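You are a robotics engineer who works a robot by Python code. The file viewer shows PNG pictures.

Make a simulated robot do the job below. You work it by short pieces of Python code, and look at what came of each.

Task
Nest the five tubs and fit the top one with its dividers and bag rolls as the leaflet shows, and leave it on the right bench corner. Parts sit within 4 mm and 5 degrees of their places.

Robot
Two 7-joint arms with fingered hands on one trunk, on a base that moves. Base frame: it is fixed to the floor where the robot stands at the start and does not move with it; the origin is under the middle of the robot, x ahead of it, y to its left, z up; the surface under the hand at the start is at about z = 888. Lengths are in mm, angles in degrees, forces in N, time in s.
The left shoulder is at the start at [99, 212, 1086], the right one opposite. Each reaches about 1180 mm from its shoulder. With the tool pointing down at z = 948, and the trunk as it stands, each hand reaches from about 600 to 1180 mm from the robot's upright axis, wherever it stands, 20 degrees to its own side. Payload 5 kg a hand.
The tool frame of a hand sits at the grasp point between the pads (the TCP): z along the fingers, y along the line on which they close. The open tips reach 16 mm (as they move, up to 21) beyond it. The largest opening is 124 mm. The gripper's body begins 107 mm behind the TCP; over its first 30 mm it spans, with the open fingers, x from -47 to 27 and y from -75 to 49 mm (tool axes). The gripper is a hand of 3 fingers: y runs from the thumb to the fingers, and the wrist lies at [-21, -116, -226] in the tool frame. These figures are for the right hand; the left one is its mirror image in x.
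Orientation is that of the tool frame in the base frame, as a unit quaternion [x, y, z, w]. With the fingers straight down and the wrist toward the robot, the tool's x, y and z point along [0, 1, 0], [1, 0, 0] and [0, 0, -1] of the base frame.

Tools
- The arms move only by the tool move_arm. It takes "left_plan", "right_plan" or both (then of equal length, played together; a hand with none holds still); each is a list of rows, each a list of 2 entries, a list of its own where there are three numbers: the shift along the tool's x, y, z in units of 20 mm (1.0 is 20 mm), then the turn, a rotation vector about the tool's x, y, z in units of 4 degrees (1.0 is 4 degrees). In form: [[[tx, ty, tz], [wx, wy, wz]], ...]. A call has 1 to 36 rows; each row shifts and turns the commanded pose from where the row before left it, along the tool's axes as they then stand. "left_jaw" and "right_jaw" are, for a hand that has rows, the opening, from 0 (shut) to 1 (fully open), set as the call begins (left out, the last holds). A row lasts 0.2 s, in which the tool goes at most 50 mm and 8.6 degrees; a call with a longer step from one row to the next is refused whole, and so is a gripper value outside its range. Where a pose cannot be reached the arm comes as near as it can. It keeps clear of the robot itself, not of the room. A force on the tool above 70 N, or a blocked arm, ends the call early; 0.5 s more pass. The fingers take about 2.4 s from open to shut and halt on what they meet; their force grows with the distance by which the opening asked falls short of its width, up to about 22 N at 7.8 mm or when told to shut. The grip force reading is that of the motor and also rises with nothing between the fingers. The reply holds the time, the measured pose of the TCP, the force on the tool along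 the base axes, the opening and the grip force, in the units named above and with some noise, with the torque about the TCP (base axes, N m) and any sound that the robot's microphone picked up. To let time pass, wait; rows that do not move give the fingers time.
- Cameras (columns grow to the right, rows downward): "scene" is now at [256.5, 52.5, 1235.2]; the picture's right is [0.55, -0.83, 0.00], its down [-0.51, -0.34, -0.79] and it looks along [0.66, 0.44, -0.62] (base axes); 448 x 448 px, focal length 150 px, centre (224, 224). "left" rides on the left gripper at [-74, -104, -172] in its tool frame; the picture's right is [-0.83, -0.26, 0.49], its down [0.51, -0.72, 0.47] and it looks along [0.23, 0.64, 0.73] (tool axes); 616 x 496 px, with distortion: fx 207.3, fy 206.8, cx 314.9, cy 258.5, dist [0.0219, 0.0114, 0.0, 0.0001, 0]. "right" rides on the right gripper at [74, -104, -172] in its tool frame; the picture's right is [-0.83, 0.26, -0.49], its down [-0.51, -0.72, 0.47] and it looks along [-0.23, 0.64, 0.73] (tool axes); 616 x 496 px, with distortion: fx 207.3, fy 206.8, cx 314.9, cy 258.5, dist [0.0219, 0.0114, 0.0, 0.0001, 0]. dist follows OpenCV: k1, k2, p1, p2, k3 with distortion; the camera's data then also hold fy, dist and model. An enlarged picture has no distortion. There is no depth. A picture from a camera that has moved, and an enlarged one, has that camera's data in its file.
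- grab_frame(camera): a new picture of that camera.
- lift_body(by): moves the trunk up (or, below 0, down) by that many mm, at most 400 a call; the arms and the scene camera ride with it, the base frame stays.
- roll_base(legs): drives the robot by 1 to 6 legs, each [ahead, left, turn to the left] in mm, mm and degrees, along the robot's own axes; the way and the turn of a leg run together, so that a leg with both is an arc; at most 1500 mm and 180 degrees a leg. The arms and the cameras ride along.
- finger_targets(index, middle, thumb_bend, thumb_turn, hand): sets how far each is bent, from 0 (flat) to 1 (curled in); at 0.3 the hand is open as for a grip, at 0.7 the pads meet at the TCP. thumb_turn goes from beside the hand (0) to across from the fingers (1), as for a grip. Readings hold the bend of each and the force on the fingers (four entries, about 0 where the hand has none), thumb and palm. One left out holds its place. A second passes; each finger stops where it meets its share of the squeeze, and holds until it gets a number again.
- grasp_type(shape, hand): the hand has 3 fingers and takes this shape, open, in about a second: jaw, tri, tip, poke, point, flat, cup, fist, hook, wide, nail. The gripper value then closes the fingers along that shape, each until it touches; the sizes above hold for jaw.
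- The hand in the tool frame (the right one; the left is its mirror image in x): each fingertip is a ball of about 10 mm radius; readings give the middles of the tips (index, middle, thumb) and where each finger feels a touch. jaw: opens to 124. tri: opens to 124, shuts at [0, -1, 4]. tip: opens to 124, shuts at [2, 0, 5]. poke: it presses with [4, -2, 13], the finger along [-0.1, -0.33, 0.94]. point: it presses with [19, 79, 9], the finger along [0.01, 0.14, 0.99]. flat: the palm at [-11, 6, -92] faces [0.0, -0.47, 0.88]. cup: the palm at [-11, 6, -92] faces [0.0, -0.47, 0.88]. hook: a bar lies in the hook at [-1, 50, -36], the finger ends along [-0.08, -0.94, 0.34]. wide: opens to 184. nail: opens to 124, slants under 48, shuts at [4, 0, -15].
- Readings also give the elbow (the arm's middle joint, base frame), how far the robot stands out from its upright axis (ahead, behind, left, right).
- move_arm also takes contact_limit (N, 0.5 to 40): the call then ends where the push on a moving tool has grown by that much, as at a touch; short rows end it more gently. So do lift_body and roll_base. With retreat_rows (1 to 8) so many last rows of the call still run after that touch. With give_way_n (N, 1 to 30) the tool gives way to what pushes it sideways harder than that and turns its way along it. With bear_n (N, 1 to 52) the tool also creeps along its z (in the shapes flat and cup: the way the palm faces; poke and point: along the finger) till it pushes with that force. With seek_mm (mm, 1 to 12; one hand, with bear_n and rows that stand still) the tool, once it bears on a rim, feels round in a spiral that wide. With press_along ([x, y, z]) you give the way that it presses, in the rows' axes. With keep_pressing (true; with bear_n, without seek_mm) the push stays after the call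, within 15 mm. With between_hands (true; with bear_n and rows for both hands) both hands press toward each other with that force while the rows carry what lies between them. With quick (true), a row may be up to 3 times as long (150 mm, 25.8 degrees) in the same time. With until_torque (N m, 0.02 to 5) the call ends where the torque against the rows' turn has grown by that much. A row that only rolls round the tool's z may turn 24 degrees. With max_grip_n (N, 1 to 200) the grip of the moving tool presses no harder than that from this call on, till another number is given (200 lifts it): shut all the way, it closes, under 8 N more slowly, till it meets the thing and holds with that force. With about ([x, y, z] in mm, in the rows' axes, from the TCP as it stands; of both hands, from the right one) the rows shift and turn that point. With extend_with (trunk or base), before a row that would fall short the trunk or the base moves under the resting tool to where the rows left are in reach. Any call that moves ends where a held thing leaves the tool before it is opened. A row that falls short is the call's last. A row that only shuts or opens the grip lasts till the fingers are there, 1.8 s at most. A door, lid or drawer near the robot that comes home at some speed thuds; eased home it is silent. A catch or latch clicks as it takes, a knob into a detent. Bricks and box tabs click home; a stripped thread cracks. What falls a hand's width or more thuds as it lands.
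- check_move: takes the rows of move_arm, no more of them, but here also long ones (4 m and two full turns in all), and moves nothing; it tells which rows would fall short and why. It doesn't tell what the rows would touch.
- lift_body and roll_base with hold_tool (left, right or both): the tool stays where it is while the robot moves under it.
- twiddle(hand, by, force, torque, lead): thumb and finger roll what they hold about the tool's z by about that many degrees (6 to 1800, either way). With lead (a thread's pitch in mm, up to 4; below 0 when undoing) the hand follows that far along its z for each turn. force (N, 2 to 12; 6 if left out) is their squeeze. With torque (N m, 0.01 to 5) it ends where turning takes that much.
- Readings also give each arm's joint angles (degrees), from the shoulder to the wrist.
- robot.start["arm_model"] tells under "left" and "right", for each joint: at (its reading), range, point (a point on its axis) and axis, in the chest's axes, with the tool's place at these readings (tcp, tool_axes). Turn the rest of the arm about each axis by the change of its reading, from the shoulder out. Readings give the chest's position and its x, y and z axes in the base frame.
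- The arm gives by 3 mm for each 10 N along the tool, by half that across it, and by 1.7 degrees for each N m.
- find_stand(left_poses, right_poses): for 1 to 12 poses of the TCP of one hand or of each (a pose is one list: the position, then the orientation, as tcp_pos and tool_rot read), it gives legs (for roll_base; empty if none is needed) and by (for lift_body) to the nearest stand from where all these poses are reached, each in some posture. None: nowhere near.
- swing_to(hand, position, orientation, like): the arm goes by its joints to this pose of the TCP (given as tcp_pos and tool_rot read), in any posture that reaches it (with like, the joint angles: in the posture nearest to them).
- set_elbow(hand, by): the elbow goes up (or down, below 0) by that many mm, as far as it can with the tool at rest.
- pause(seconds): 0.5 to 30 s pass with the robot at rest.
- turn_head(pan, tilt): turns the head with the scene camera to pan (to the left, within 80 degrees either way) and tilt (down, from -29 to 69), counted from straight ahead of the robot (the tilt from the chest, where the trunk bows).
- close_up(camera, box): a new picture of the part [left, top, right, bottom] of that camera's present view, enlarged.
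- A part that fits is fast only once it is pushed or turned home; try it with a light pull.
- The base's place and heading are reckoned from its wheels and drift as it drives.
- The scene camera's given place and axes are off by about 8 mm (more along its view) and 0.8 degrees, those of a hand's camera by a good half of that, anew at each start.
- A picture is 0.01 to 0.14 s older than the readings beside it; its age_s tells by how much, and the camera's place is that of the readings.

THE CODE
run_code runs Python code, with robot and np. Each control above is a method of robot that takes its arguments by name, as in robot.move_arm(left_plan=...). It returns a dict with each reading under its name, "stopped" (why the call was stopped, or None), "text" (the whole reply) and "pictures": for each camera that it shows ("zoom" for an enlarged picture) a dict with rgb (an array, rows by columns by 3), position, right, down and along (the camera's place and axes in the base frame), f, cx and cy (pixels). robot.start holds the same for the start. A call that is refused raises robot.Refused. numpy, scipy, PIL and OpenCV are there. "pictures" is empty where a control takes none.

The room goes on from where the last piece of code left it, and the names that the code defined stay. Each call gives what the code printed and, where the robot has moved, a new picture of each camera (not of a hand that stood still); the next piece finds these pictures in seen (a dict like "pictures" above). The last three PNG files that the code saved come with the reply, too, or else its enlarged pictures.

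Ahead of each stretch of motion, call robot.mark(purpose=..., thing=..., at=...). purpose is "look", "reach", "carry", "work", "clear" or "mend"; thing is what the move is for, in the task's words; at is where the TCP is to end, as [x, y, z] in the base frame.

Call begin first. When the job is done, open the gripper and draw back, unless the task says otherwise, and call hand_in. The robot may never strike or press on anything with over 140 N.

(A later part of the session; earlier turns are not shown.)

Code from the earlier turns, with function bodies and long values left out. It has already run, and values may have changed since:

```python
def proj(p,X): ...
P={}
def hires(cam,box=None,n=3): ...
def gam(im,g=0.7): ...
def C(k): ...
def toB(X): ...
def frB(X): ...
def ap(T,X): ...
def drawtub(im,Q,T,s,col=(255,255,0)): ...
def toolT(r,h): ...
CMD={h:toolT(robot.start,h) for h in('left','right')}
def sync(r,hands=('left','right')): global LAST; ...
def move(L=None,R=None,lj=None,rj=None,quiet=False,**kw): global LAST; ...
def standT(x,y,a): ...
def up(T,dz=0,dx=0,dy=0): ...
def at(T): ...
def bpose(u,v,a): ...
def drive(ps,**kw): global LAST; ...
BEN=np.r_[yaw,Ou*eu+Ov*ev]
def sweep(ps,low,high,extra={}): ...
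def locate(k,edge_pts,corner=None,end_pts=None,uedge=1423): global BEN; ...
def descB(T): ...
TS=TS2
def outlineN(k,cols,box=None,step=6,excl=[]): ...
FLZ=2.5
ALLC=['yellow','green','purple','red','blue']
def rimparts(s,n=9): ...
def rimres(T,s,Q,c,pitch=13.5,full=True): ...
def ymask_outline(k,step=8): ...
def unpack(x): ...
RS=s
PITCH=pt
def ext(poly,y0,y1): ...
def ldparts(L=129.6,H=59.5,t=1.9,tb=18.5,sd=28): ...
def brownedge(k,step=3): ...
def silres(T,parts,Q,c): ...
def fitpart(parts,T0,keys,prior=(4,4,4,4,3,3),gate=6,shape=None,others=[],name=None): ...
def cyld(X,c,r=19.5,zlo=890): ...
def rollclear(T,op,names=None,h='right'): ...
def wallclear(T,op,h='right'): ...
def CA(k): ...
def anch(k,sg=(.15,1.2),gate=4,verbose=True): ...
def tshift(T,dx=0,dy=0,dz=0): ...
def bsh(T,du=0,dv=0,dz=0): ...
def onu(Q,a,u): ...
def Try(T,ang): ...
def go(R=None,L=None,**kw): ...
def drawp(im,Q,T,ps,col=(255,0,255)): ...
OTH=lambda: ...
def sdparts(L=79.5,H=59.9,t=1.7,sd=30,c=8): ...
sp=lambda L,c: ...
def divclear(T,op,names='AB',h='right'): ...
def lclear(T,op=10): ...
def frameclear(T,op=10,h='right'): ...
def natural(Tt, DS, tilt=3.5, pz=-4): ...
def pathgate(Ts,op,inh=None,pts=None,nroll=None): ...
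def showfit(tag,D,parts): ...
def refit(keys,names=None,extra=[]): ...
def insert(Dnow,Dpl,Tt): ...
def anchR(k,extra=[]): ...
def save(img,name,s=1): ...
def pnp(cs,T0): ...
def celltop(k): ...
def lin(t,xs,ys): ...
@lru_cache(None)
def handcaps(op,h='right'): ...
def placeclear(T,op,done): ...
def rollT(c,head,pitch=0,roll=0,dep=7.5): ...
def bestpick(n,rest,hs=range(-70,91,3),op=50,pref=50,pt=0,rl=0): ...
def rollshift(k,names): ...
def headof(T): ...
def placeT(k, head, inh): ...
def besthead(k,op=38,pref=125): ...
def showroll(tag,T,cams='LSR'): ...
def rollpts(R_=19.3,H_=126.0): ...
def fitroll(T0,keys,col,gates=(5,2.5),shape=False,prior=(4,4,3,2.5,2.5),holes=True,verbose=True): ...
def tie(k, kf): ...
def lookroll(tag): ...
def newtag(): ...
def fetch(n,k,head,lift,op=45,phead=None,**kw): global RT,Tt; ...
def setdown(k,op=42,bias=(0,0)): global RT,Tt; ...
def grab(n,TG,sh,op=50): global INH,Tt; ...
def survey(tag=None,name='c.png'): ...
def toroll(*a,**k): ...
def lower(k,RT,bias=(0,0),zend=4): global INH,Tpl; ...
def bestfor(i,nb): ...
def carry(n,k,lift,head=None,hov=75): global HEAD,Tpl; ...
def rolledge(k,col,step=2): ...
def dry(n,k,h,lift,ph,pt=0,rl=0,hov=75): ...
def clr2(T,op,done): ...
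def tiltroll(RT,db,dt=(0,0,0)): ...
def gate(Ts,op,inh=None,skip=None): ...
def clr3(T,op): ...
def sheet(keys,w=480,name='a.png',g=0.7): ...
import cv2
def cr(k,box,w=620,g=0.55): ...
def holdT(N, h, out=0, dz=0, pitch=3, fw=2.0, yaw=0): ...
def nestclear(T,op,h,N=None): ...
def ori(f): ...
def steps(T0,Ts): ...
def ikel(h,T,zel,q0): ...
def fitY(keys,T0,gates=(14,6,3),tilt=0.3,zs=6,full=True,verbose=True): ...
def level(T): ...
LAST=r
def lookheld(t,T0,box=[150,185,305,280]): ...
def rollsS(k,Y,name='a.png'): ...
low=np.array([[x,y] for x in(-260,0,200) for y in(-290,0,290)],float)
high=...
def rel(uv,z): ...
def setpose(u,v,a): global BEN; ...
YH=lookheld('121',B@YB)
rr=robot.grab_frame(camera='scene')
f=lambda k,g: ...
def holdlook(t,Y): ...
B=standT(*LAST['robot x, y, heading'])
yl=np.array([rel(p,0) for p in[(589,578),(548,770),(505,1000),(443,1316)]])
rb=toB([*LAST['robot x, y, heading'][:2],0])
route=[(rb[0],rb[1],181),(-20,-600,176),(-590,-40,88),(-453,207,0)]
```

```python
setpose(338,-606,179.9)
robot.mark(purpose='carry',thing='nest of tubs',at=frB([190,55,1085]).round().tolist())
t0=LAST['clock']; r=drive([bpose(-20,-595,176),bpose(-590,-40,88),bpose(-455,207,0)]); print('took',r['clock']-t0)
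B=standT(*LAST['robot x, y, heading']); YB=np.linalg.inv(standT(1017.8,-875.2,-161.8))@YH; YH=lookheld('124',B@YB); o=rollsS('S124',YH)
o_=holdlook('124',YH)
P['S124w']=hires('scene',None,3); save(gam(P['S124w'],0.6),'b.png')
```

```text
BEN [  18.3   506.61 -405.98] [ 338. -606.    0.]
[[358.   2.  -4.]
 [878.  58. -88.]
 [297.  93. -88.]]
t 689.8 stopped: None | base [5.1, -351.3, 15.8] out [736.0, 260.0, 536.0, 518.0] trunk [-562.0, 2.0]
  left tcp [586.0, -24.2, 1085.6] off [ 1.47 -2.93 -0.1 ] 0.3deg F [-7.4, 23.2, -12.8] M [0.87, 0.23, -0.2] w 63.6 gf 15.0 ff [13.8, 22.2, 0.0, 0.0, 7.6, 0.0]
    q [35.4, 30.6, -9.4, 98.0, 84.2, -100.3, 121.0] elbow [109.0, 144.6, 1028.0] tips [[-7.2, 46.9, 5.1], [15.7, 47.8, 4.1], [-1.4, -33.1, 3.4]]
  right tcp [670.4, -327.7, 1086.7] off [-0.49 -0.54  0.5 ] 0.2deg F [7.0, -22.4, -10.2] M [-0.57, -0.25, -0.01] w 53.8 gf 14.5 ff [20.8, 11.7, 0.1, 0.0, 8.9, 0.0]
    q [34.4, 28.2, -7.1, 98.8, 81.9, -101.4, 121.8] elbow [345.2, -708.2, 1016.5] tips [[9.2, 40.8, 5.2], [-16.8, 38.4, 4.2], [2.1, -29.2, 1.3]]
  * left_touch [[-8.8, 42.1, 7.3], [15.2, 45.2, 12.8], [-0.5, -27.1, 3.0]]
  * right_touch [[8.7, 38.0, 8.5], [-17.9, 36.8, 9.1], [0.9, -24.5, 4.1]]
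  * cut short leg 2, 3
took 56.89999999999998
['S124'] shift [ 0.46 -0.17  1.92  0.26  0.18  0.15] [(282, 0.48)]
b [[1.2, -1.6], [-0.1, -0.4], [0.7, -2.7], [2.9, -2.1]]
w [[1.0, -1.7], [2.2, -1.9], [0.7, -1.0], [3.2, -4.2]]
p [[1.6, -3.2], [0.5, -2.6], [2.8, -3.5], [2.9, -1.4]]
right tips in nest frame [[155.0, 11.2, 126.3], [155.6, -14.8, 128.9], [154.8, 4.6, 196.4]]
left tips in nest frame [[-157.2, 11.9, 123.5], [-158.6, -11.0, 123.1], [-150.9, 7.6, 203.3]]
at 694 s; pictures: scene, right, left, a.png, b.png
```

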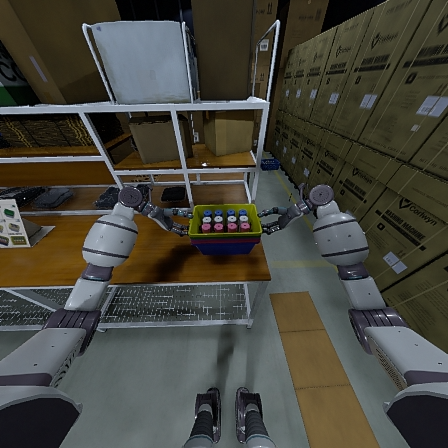

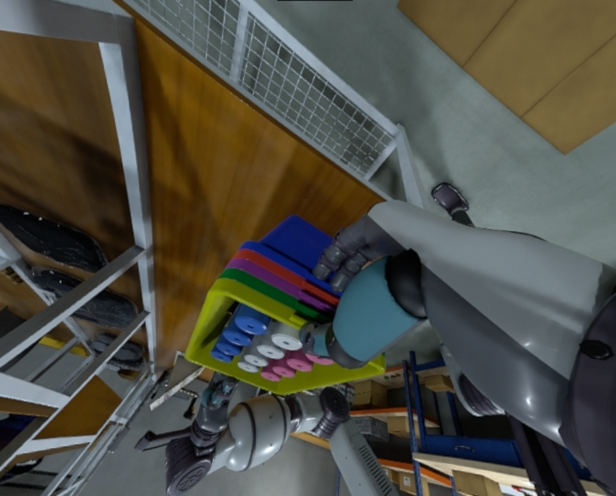

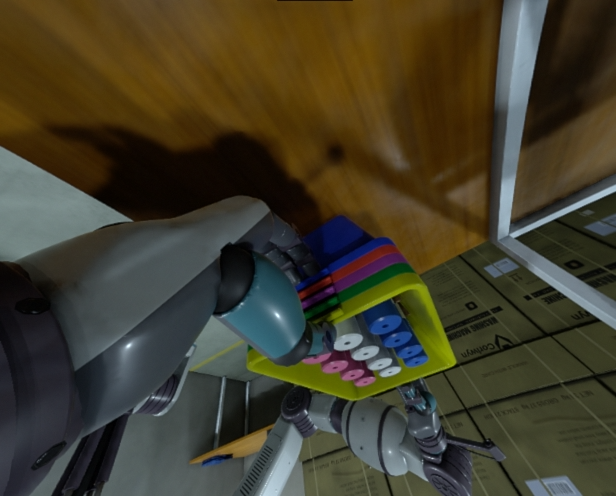

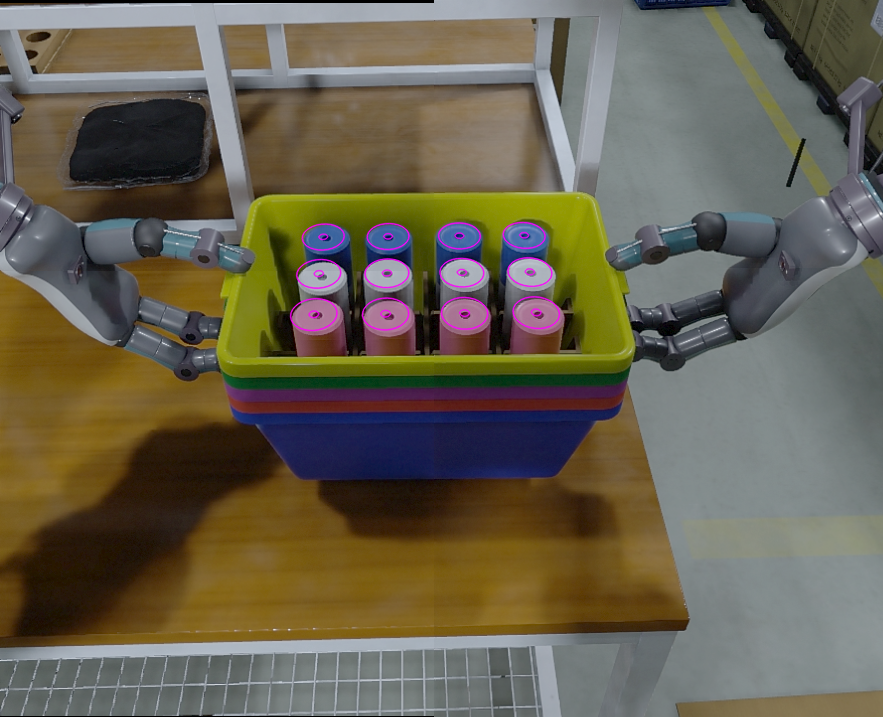

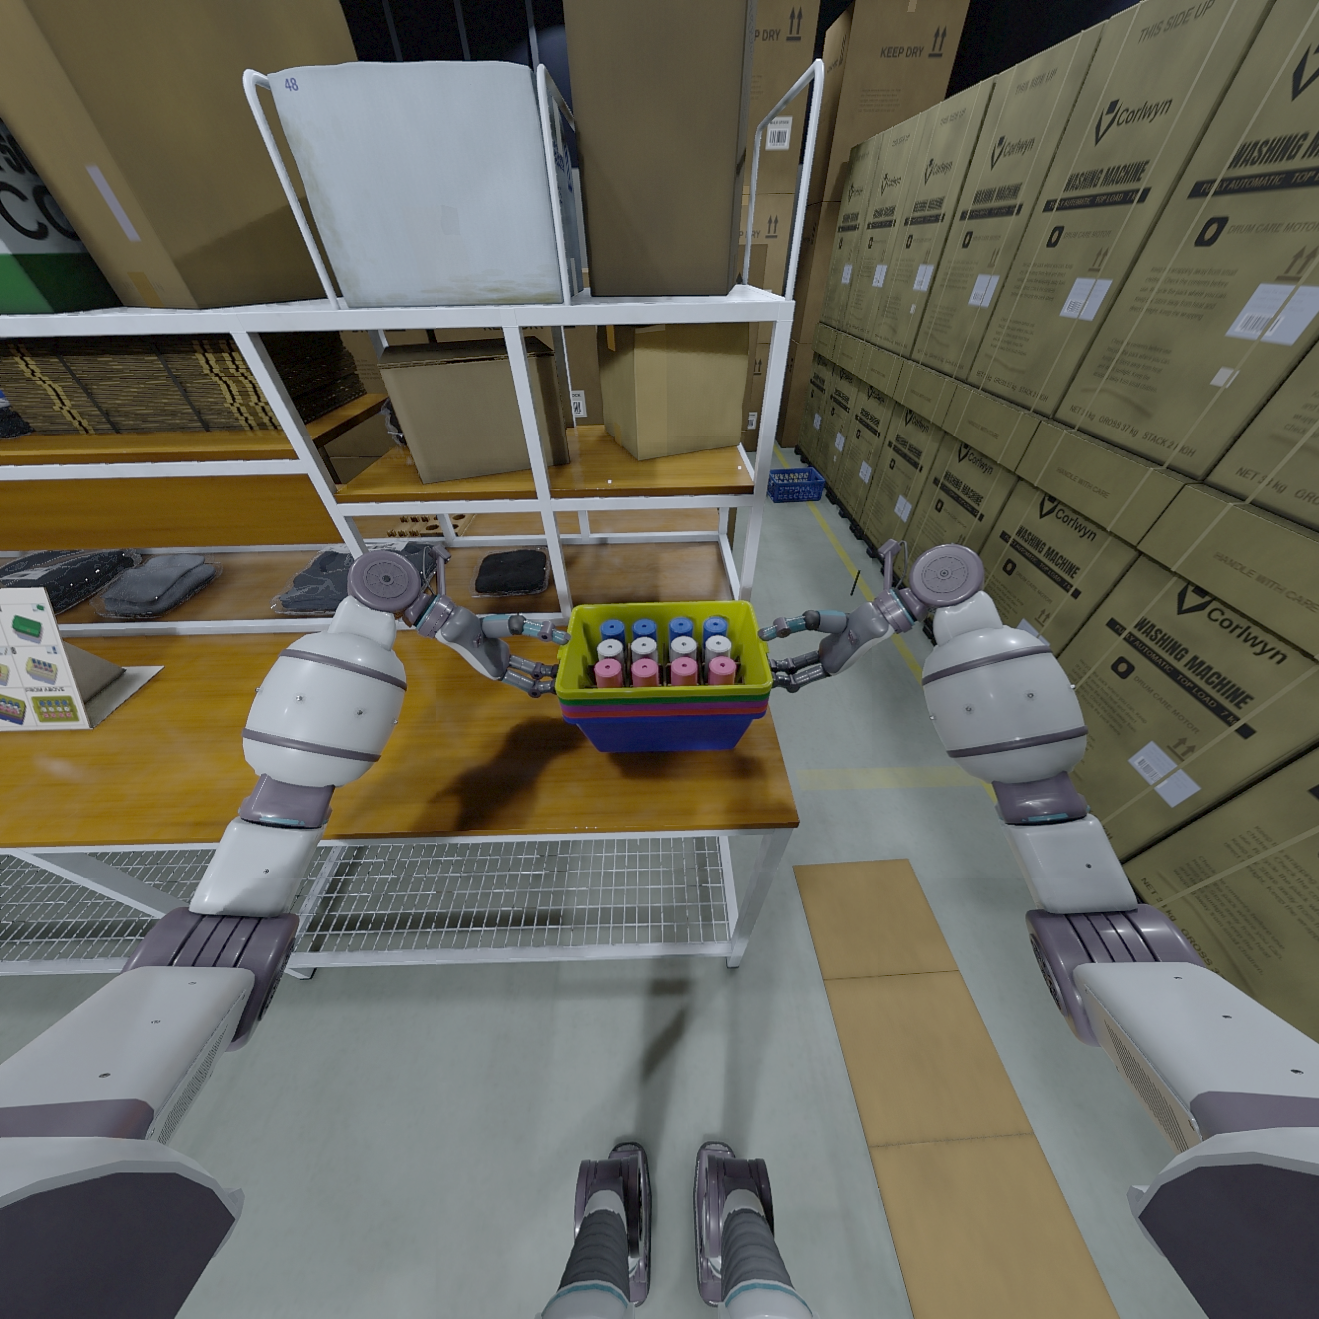

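```python
locate('S124w',[(30,847),(200,841.5),(400,836),(600,830),(790,824.5)],end_pts=[(798,823),(784,752),(775,700)],uedge=0)
Y1=fitY(['S124'],YH,gates=(8,4,2.5),tilt=5,zs=10); Y2=fitY(['S124','R124','L124'],Y1,gates=(8,5,3),tilt=5,zs=10)
for Y in(Y1,Y2): print(descB(Y)); o=rollsS('S124',Y,None)
ims=[]
for k in('S124','R124','L124'):
    im=gam(P[k],0.55).copy(); drawtub(im,CA(k),Y2,TS,(0,255,255)); drawtub(im,CA(k),Y2@up(np.eye(4),-4*PITCH),TS,(255,255,255)); ims.append(cv2.resize(im,None,fx=620/im.shape[1],fy=620/im.shape[1],interpolation=cv2.INTER_AREA))
H_=max(i.shape[0] for i in ims); save(np.hstack([np.pad(i,((0,H_-i.shape[0]),(0,0),(0,0))) for i in ims]),'a.png')
```

```text
BEN [  16.55  501.96 -433.51] robot [-452.86  220.34] 359.2500962412809 res [-0.32  0.48 -0.13  0.06 -0.09]
['S124'] shift [ 0.    0.01  0.01  0.   -0.01  0.  ] [(277, 0.45)]
['S124', 'R124', 'L124'] shift [-1.18 -0.11 -1.67  0.5   1.48  0.78] [(282, 0.98), (86, 1.47), (119, 0.68)]
(array([192.13, 215.81, 982.44]), array([  0.58,   0.55, -90.79]))
b [[1.2, -1.6], [-0.1, -0.4], [0.7, -2.7], [2.9, -2.1]]
w [[1.0, -1.7], [2.2, -1.9], [0.7, -1.0], [3.2, -4.2]]
p [[1.6, -3.2], [0.5, -2.6], [2.8, -3.5], [2.9, -1.4]]
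(array([192.68, 218.81, 980.83]), array([  1.11,   2.02, -89.98]))
b [[2.5, 2.0], [0.3, 2.4], [1.0, -0.9], [3.3, -1.6]]
w [[1.5, 2.3], [2.0, 1.3], [0.3, 1.0], [2.8, -3.1]]
p [[1.7, 0.8], [-0.3, 0.5], [1.7, -1.1], [2.0, 0.3]]
at 694 s; pictures: a.png
```

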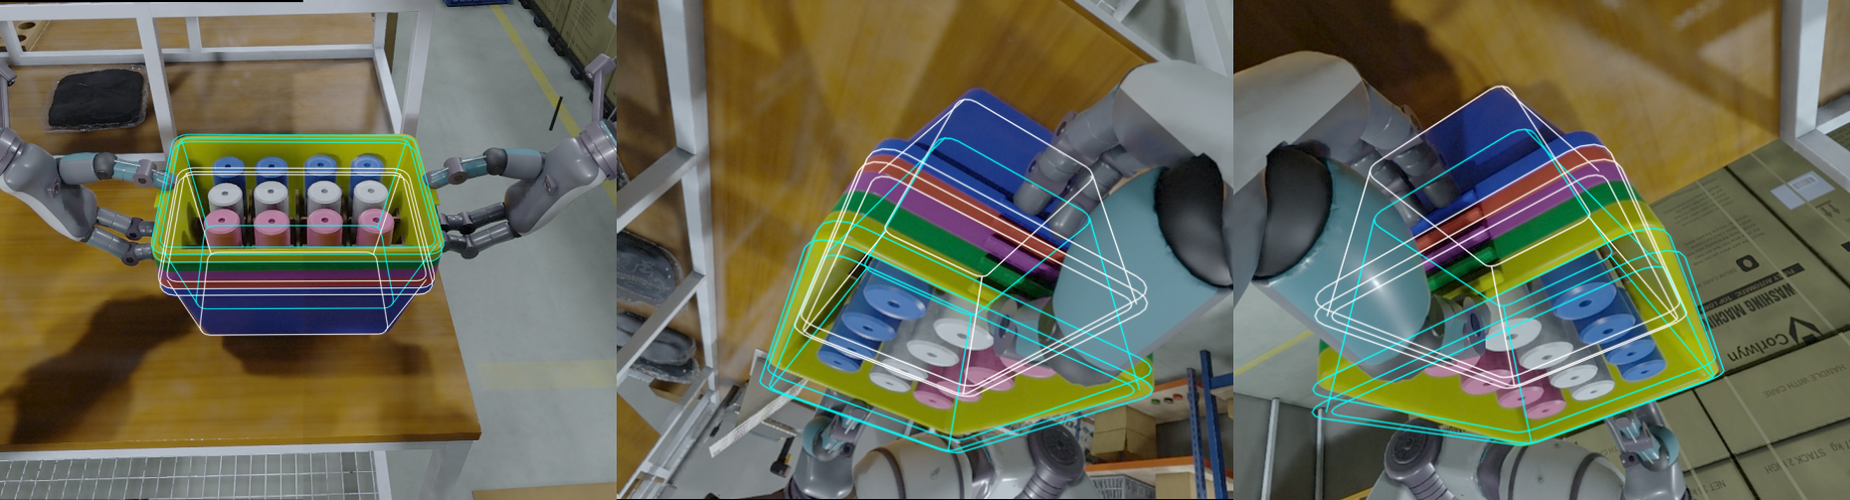

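```python
sync(LAST,('left','right'))
zs=[1,4,9,15,21,26,30,33,35,36.5,38,39.5,41,42.5,43.5,44,44,44]
robot.mark(purpose='carry',thing='nest of tubs',at=at(up(CMD['right'],-44)))
r=move(L=[up(CMD['left'],-z) for z in zs],R=[up(CMD['right'],-z) for z in zs],bear_n=24,between_hands=True,about=[0,0,158])
YH=lookheld('125',up(Y1,-38)); print(descB(YH)); o=rollsS('S125',YH)
```

```text
t 697.3 stopped: None | base [5.2, -351.3, 15.8] out [735.0, 260.0, 536.0, 519.0] trunk [-562.0, 2.0]
  left tcp [585.5, -21.9, 1045.5] off [-0.5  2.3  3.9] 1.1deg F [-3.9, 22.8, 8.3] M [0.43, 0.13, 0.06] w 54.8 gf 13.9 ff [13.1, 16.4, 0.1, 0.0, 16.4, 0.0]
    q [33.2, 30.7, -10.4, 95.9, 82.2, -98.0, 117.6] elbow [96.4, 139.5, 1018.6] tips [[-8.7, 34.7, 4.1], [16.4, 35.2, 3.6], [-2.2, -39.0, 3.5]]
  right tcp [671.2, -332.5, 1043.9] off [ 0.8 -4.8  1.2] 0.7deg F [9.0, -23.2, 6.1] M [-0.18, -0.03, -0.06] w 52.6 gf 5.4 ff [10.7, 6.1, 0.0, 0.0, 9.2, 0.0]
    q [32.0, 28.2, -7.8, 96.6, 80.2, -98.9, 118.0] elbow [330.5, -712.7, 1009.1] tips [[9.6, 33.8, 4.7], [-16.0, 32.0, 3.3], [1.4, -37.1, 2.9]]
  * left_mean force [-4.68, 23.15, 9.27]
  * left_touch [[-8.8, 33.6, 12.0], [18.0, 34.4, 13.1], [-2.5, -33.2, 5.3]]
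  * right_mean force [8.93, -23.49, 5.9]
  * right_touch [[9.2, 32.7, 11.9], [-15.7, 30.9, 10.8], [1.3, -33.8, 6.8]]
  * left joints allow a turn about the tool's z of [260.0, -100.0]
  * right joints allow a turn about the tool's z of [100.0, -260.0]
['S125'] shift [ 4.59 -1.99  2.72 -1.57 -0.66 -0.45] [(265, 0.47)]
(array([188.11, 210.45, 947.09]), array([ -0.99,  -0.11, -91.23]))
b [[1.9, 0.7], [0.2, 2.4], [0.9, 0.4], [3.0, 1.2]]
w [[1.9, 0.1], [2.9, 0.0], [1.2, 0.7], [3.4, -2.0]]
p [[2.5, -1.3], [1.4, -0.8], [3.6, -2.0], [3.7, 0.0]]
at 697 s; pictures: scene, right, left, a.png
```

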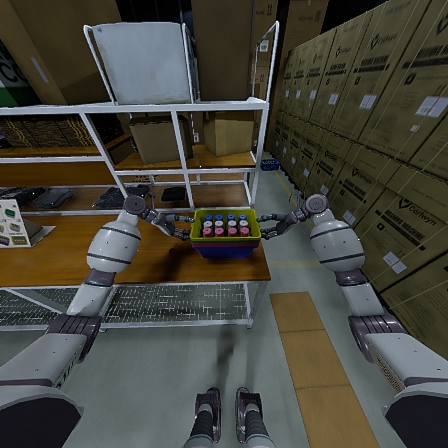

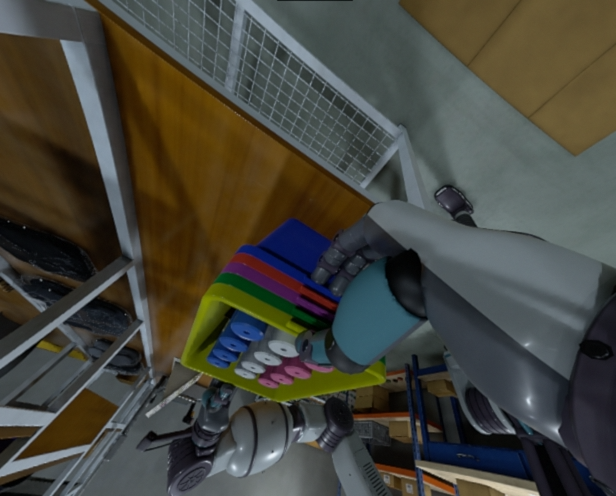

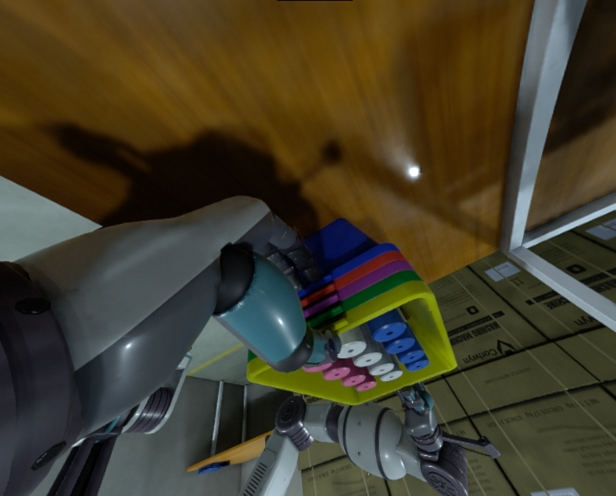

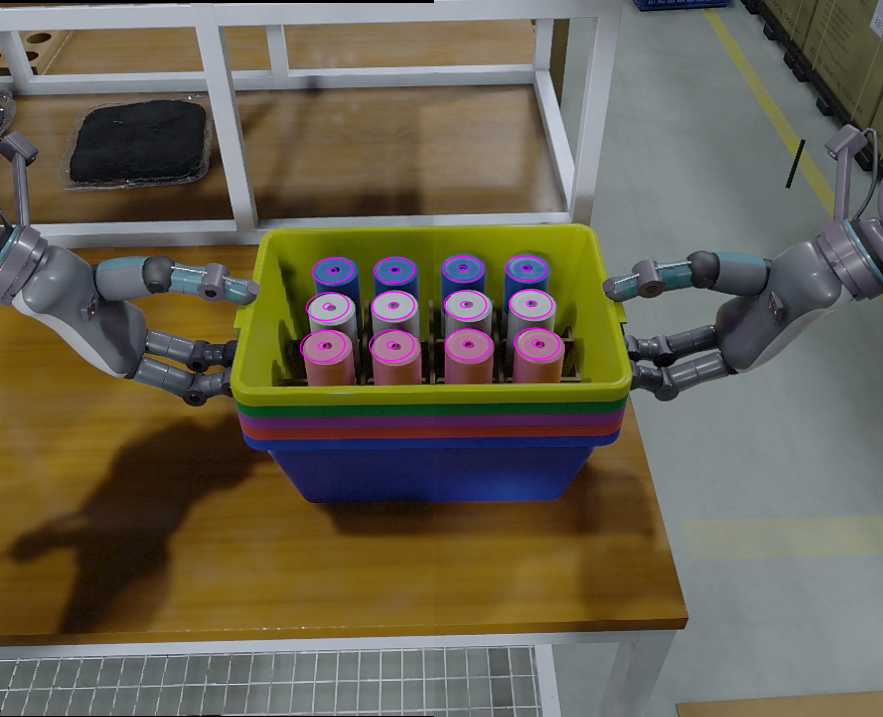

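```python
sync(LAST,('left','right')); ex=level(YH)[:3,0]
def outw(h,o,z):
    T=CMD[h].copy(); T[:3,3]+=ex*o*(1 if h=='right' else -1)+[0,0,z]; return T
prof=[(2,1),(5,2),(8,2.5),(11,2.5),(16,2.5),(24,2.5),(35,3),(48,7),(60,18),(70,36),(77,58),(82,80),(84,97),(85,107),(85,110)]
robot.mark(purpose='clear',thing='nest of tubs',at=at(outw('right',85,110)))
r=go(L=[outw('left',*p) for p in prof],R=[outw('right',*p) for p in prof],lj=84/124,rj=84/184)
P['S126']=hires('scene',[175,195,280,275],3); P['R126']=hires('right',[150,140,380,360],3); P['L126']=hires('left',[250,140,480,360],3)
save(gam(P['S126'],0.6),'a.png'); save(gam(P['R126'],0.55),'b.png'); save(gam(P['L126'],0.55),'c.png')
```

```text
t 700.8 stopped: None | base [5.1, -351.2, 15.8] out [736.0, 260.0, 613.0, 617.0] trunk [-562.0, 2.0]
  left tcp [563.6, 52.1, 1151.1] off [ 0.55 -7.98 -4.4 ] 1.0deg F [0.3, 0.6, -0.1] M [-0.01, 0.03, 0.0] w 85.0 gf 0.1 ff [0.0, 0.1, 0.0, 0.1, 0.0, 0.0]
    q [40.3, 41.6, -11.2, 95.6, 95.6, -100.0, 120.7] elbow [89.9, 212.7, 1091.1] tips [[-8.5, 52.3, 4.6], [16.3, 51.7, 5.1], [0.1, -52.2, 3.9]]
  right tcp [691.6, -405.0, 1152.4] off [-2.05  9.48 -1.5 ] 0.6deg F [0.4, 0.2, -0.8] M [0.0, -0.02, 0.02] w 81.7 gf 0.1 ff [0.0, 0.1, 0.0, 0.0, 0.1, 0.0]
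    q [39.6, 42.2, -11.7, 96.7, 96.0, -98.0, 121.7] elbow [367.6, -798.9, 1091.2] tips [[8.7, 51.9, 5.0], [-15.8, 51.5, 4.1], [-0.2, -53.6, 2.6]]
  * left joints allow a turn about the tool's z of [260.0, -90.0]
  * right joints allow a turn about the tool's z of [90.0, -260.0]
at 701 s; pictures: scene, right, left, a.png, b.png, c.png
```

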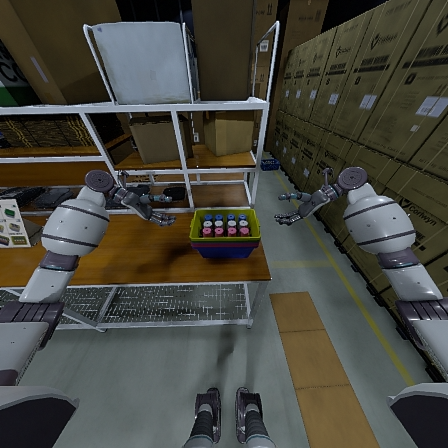

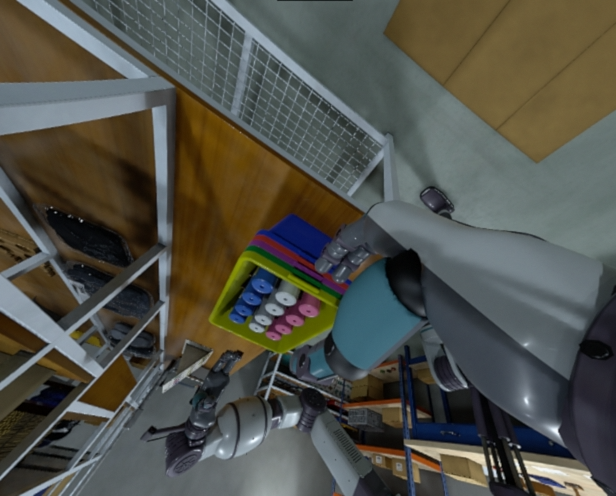

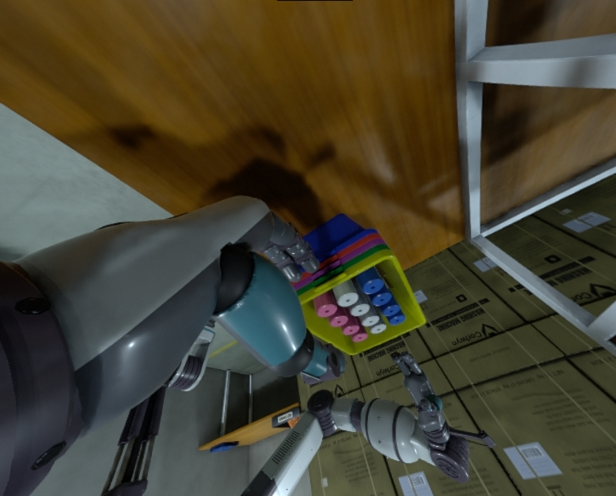

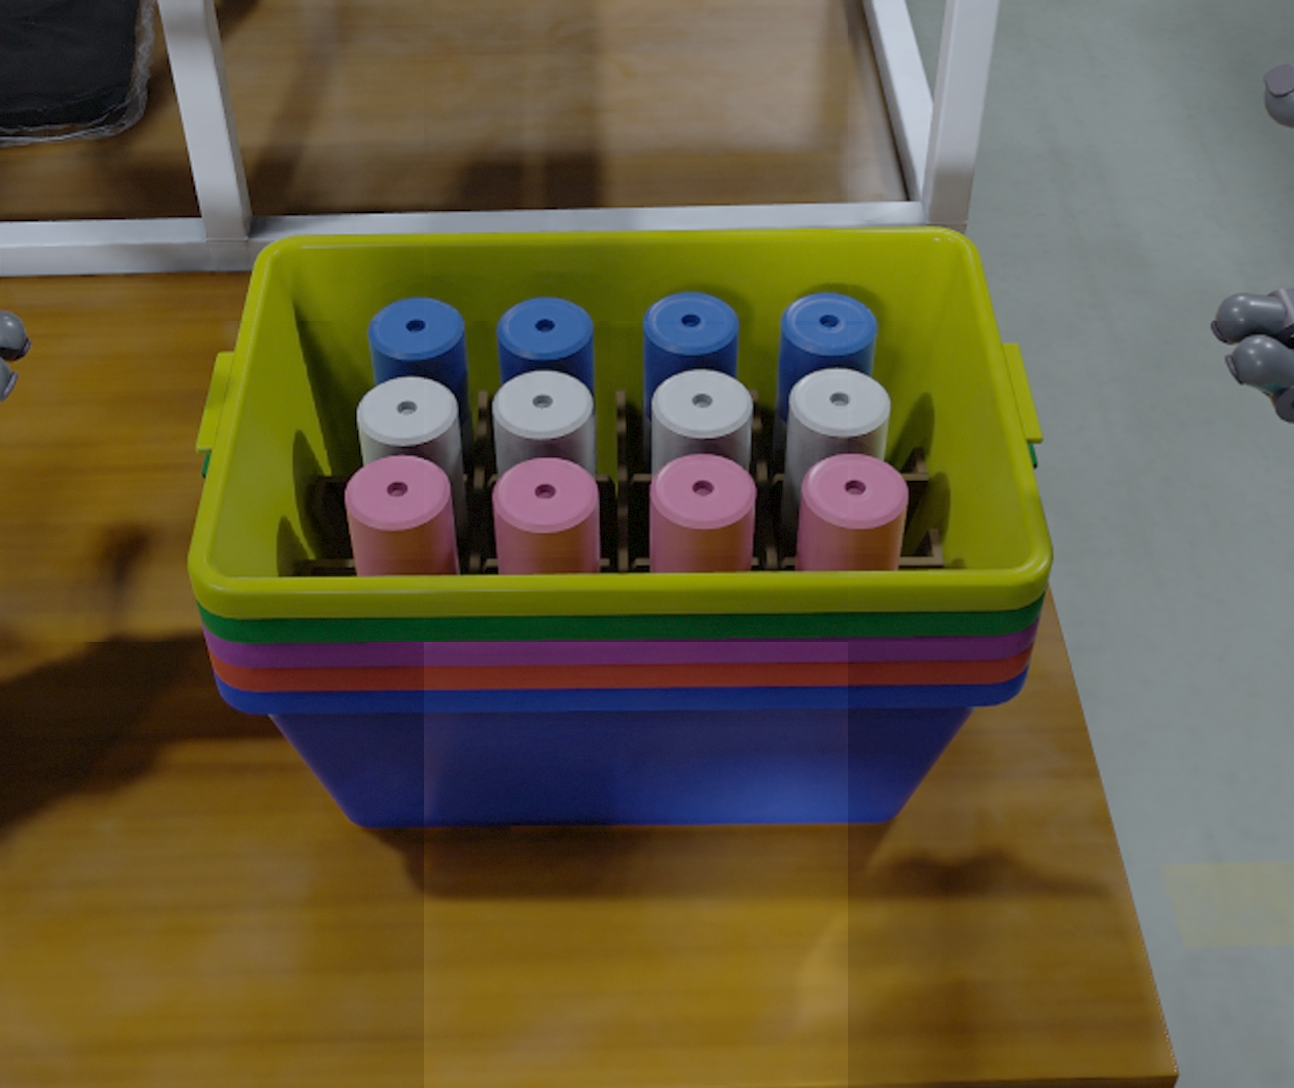

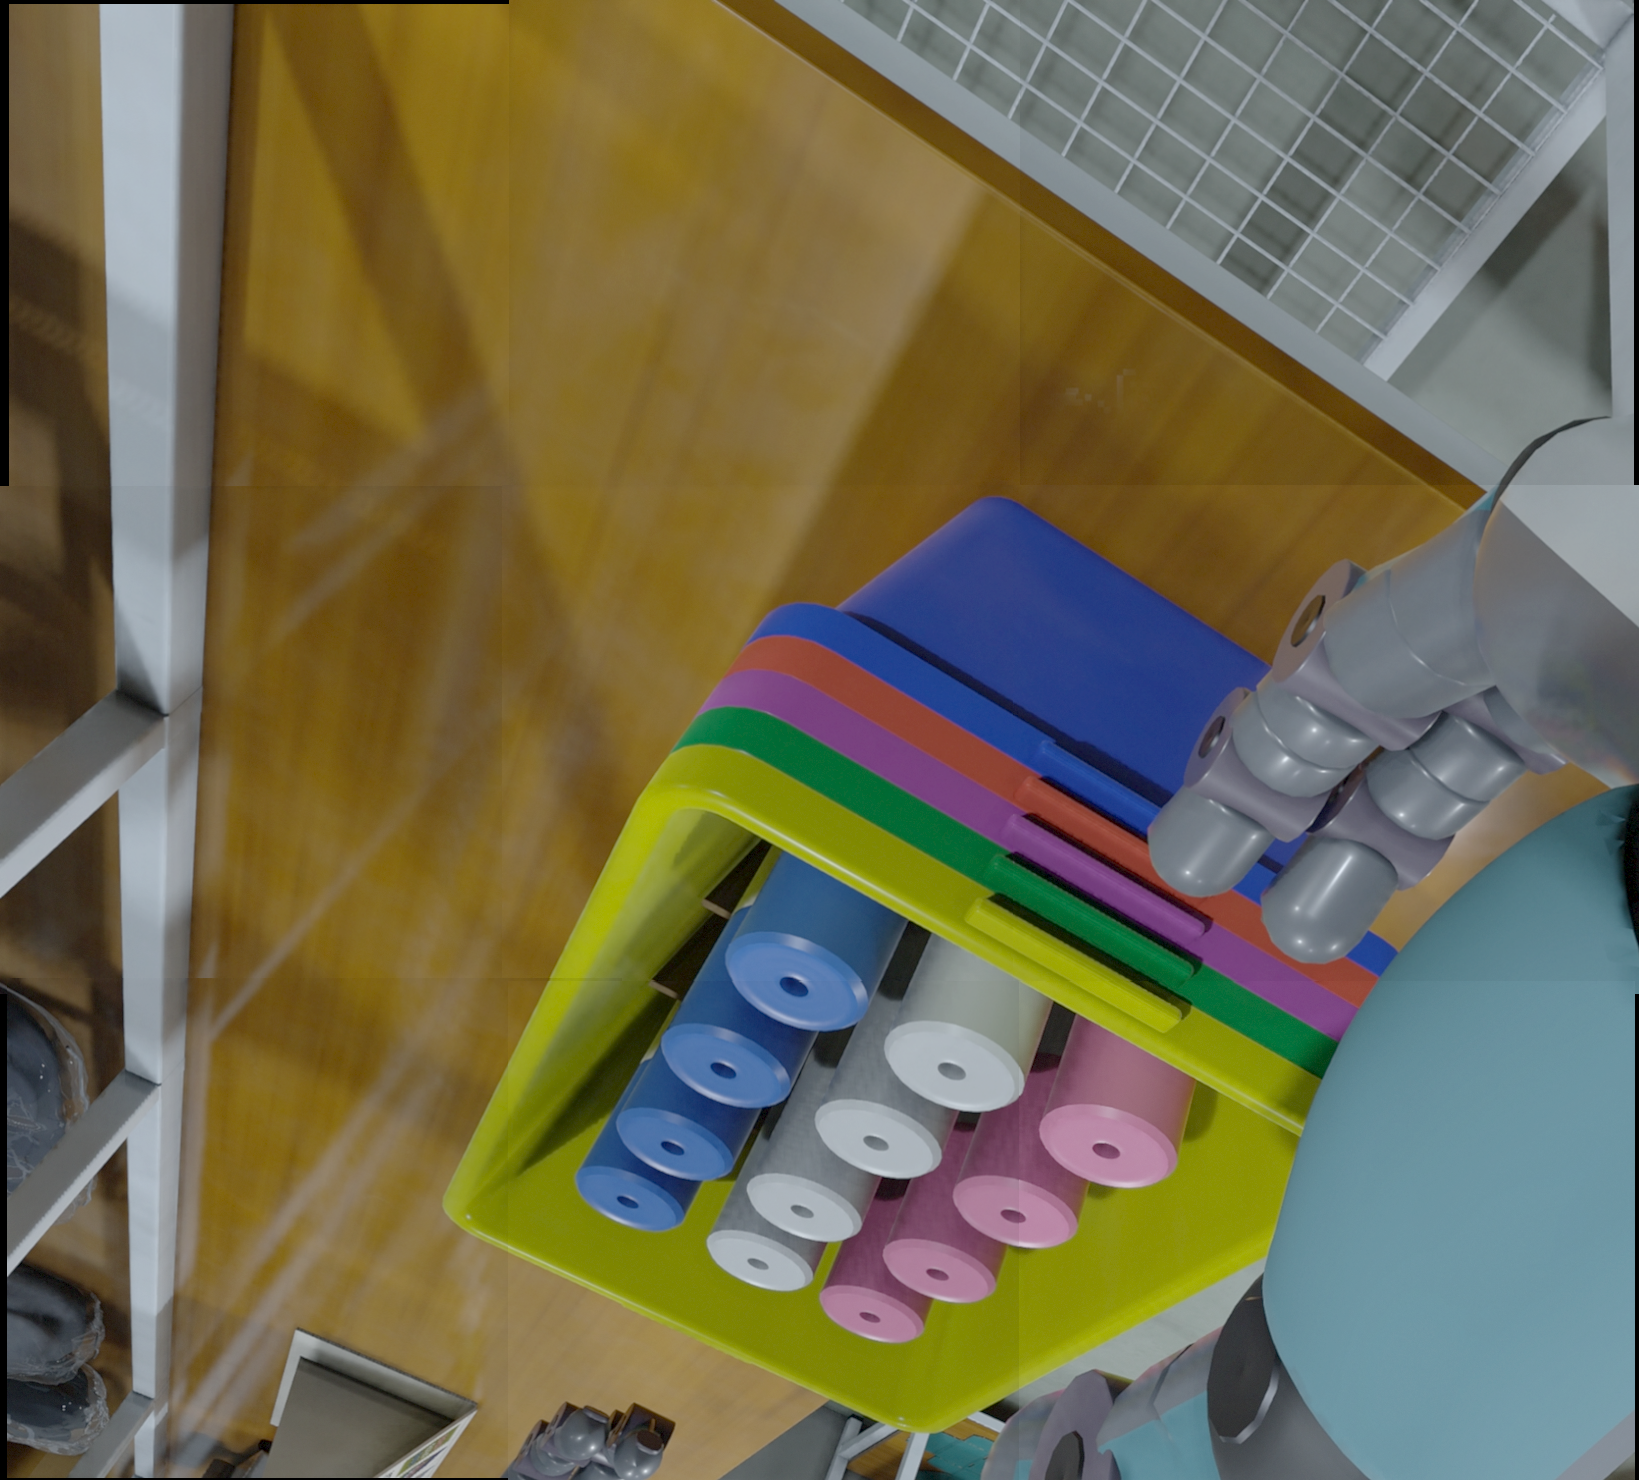

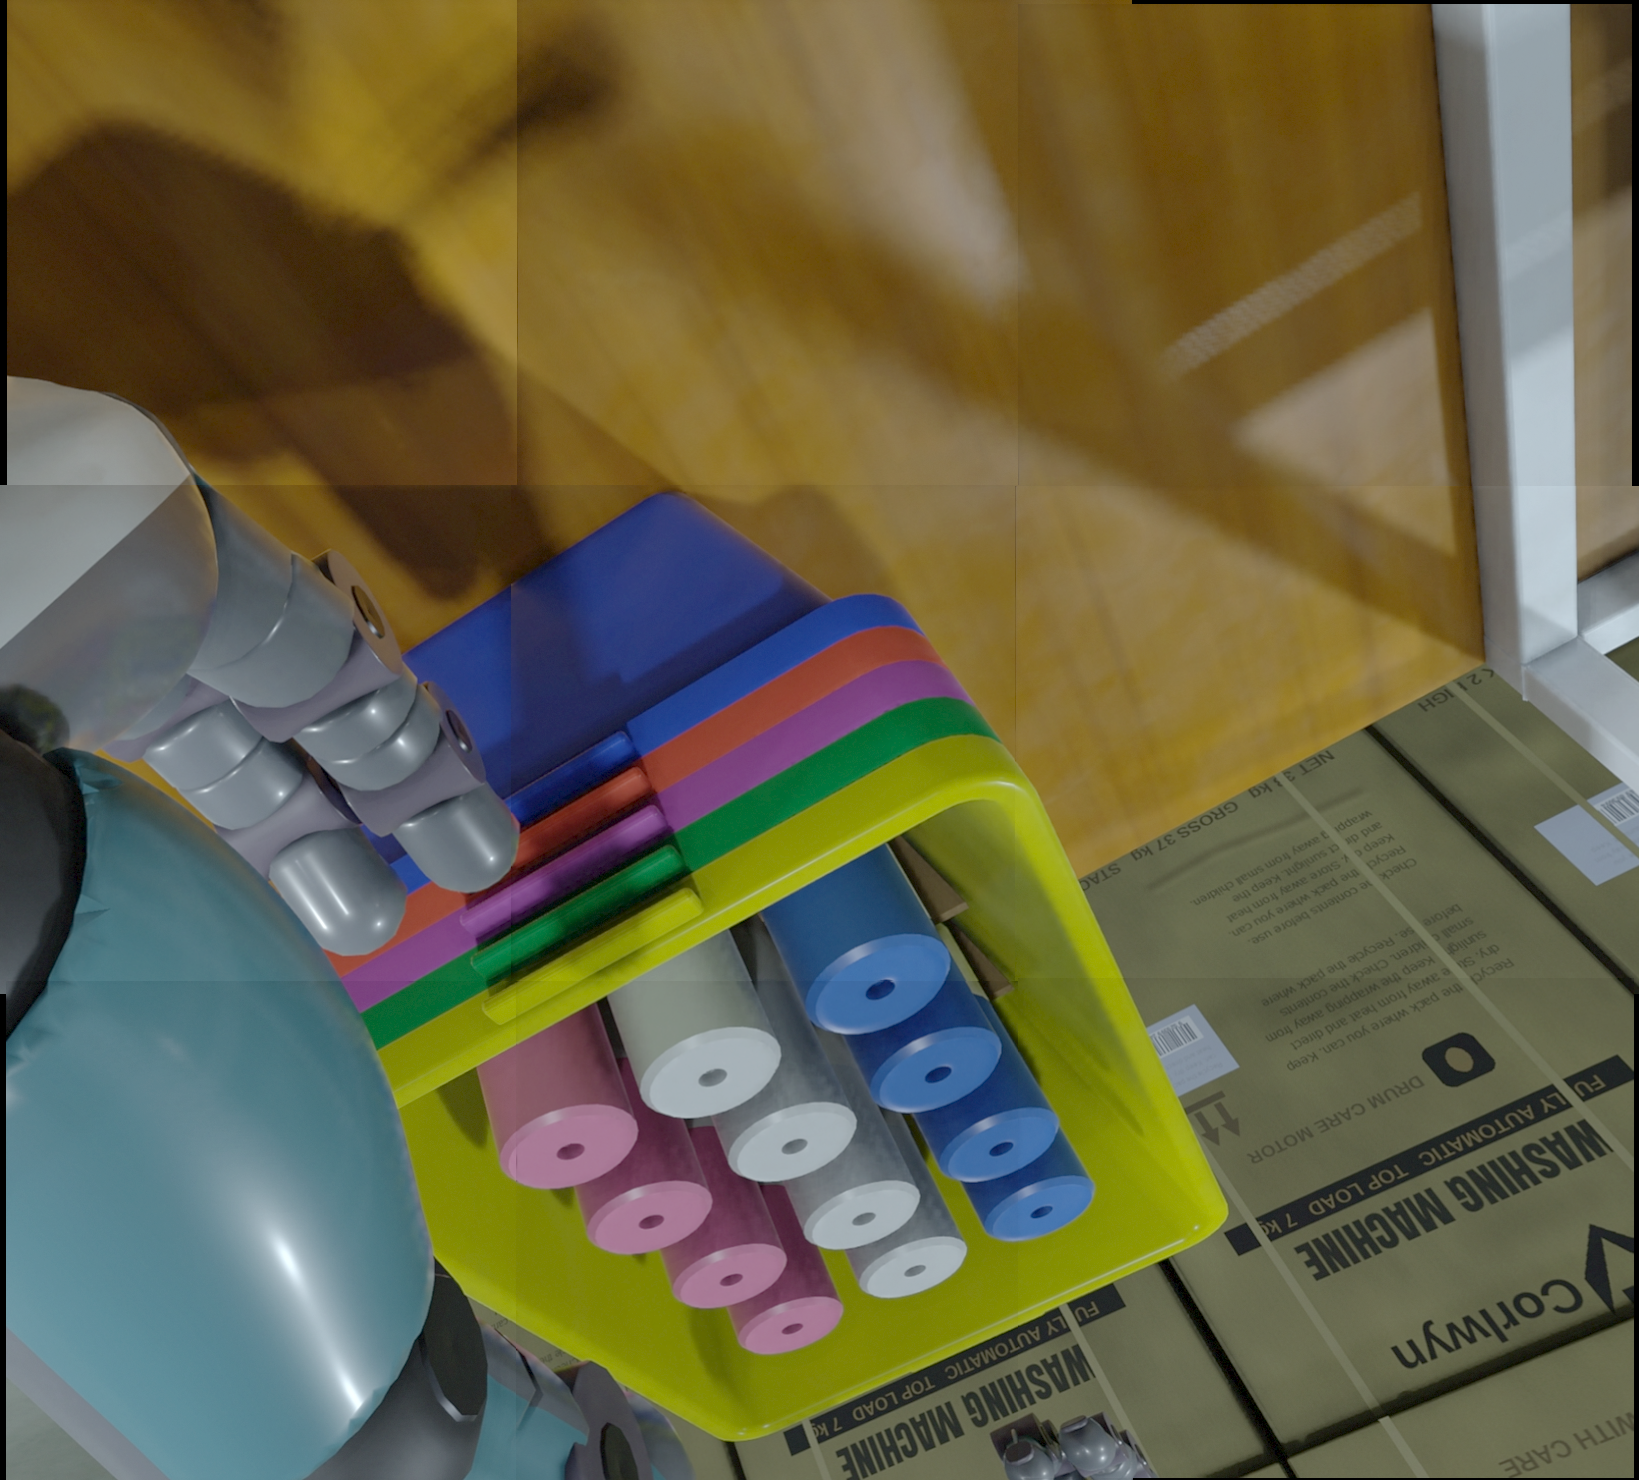

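```python
print(RS,TS,FLZ)
Yi=level(YH); Yi[2,3]=944.0
ks=['S126','R126','L126']; YS={k:fitY([k],Yi,gates=(10,5,2.5),tilt=1.5) for k in ks}
ims=[]
for k in ks:
    im=gam(P[k],0.55).copy(); c=outlineN(k,ALLC,None,4)
    for p in c: cv2.circle(im,tuple(p.astype(int)),2,(255,0,255),-1)
    drawtub(im,CA(k),YS[k],TS,(0,255,255)); uv=proj(CA(k),ap(YS[k],np.array([[x,y,z] for x in(-165,165) for y in(-110,110) for z in(-55,134)])))
    x0,y0=np.maximum(uv.min(0),0).astype(int); x1,y1=uv.max(0).astype(int); im=im[y0:y1,x0:x1]
    ims.append(cv2.resize(im,None,fx=640/im.shape[1],fy=640/im.shape[1],interpolation=cv2.INTER_AREA)); print(k); o=rollsS(k,YS[k],None)
H_=max(i.shape[0] for i in ims); save(np.hstack([np.pad(i,((0,H_-i.shape[0]),(0,0),(0,0))) for i in ims]),'a.png')
```

```text
[152.25 102.55  18.87   2.01   6.75  27.42   2.43] [121.11  71.42 145.43  95.57 134.09   7.17  12.36  13.77  12.17   5.7   27.68] 2.5
['S126'] shift [-1.25  2.11  2.32 -0.23 -0.2   0.  ] [(630, 0.26)]
['R126'] shift [-2.03  4.05  0.25  0.11  0.1  -0.21] [(517, 0.26)]
['L126'] shift [-2.16  1.32  0.21  0.09 -0.11  0.08] [(445, 0.17)]
S126
b [[1.7, 0.2], [0.3, 1.8], [1.0, -0.1], [2.9, 0.9]]
w [[1.5, 0.2], [3.0, 0.4], [1.1, 1.1], [3.2, -1.3]]
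p [[2.5, -0.9], [1.2, -0.1], [3.3, -0.9], [3.2, 1.2]]
R126
b [[2.3, 0.8], [0.8, 2.3], [1.9, 0.1], [4.4, 0.9]]
w [[1.8, 1.2], [3.4, 1.1], [1.9, 1.8], [4.3, -1.0]]
p [[2.8, 0.3], [1.5, 0.8], [3.7, 0.0], [4.1, 2.0]]
L126
b [[-1.5, 0.6], [-2.5, 2.1], [-1.2, 0.1], [1.1, 0.9]]
w [[-1.1, 1.1], [0.4, 1.3], [-0.9, 1.9], [1.6, -0.9]]
p [[-0.3, 0.5], [-1.1, 1.1], [1.3, 0.3], [1.7, 2.2]]
at 701 s; pictures: a.png
```

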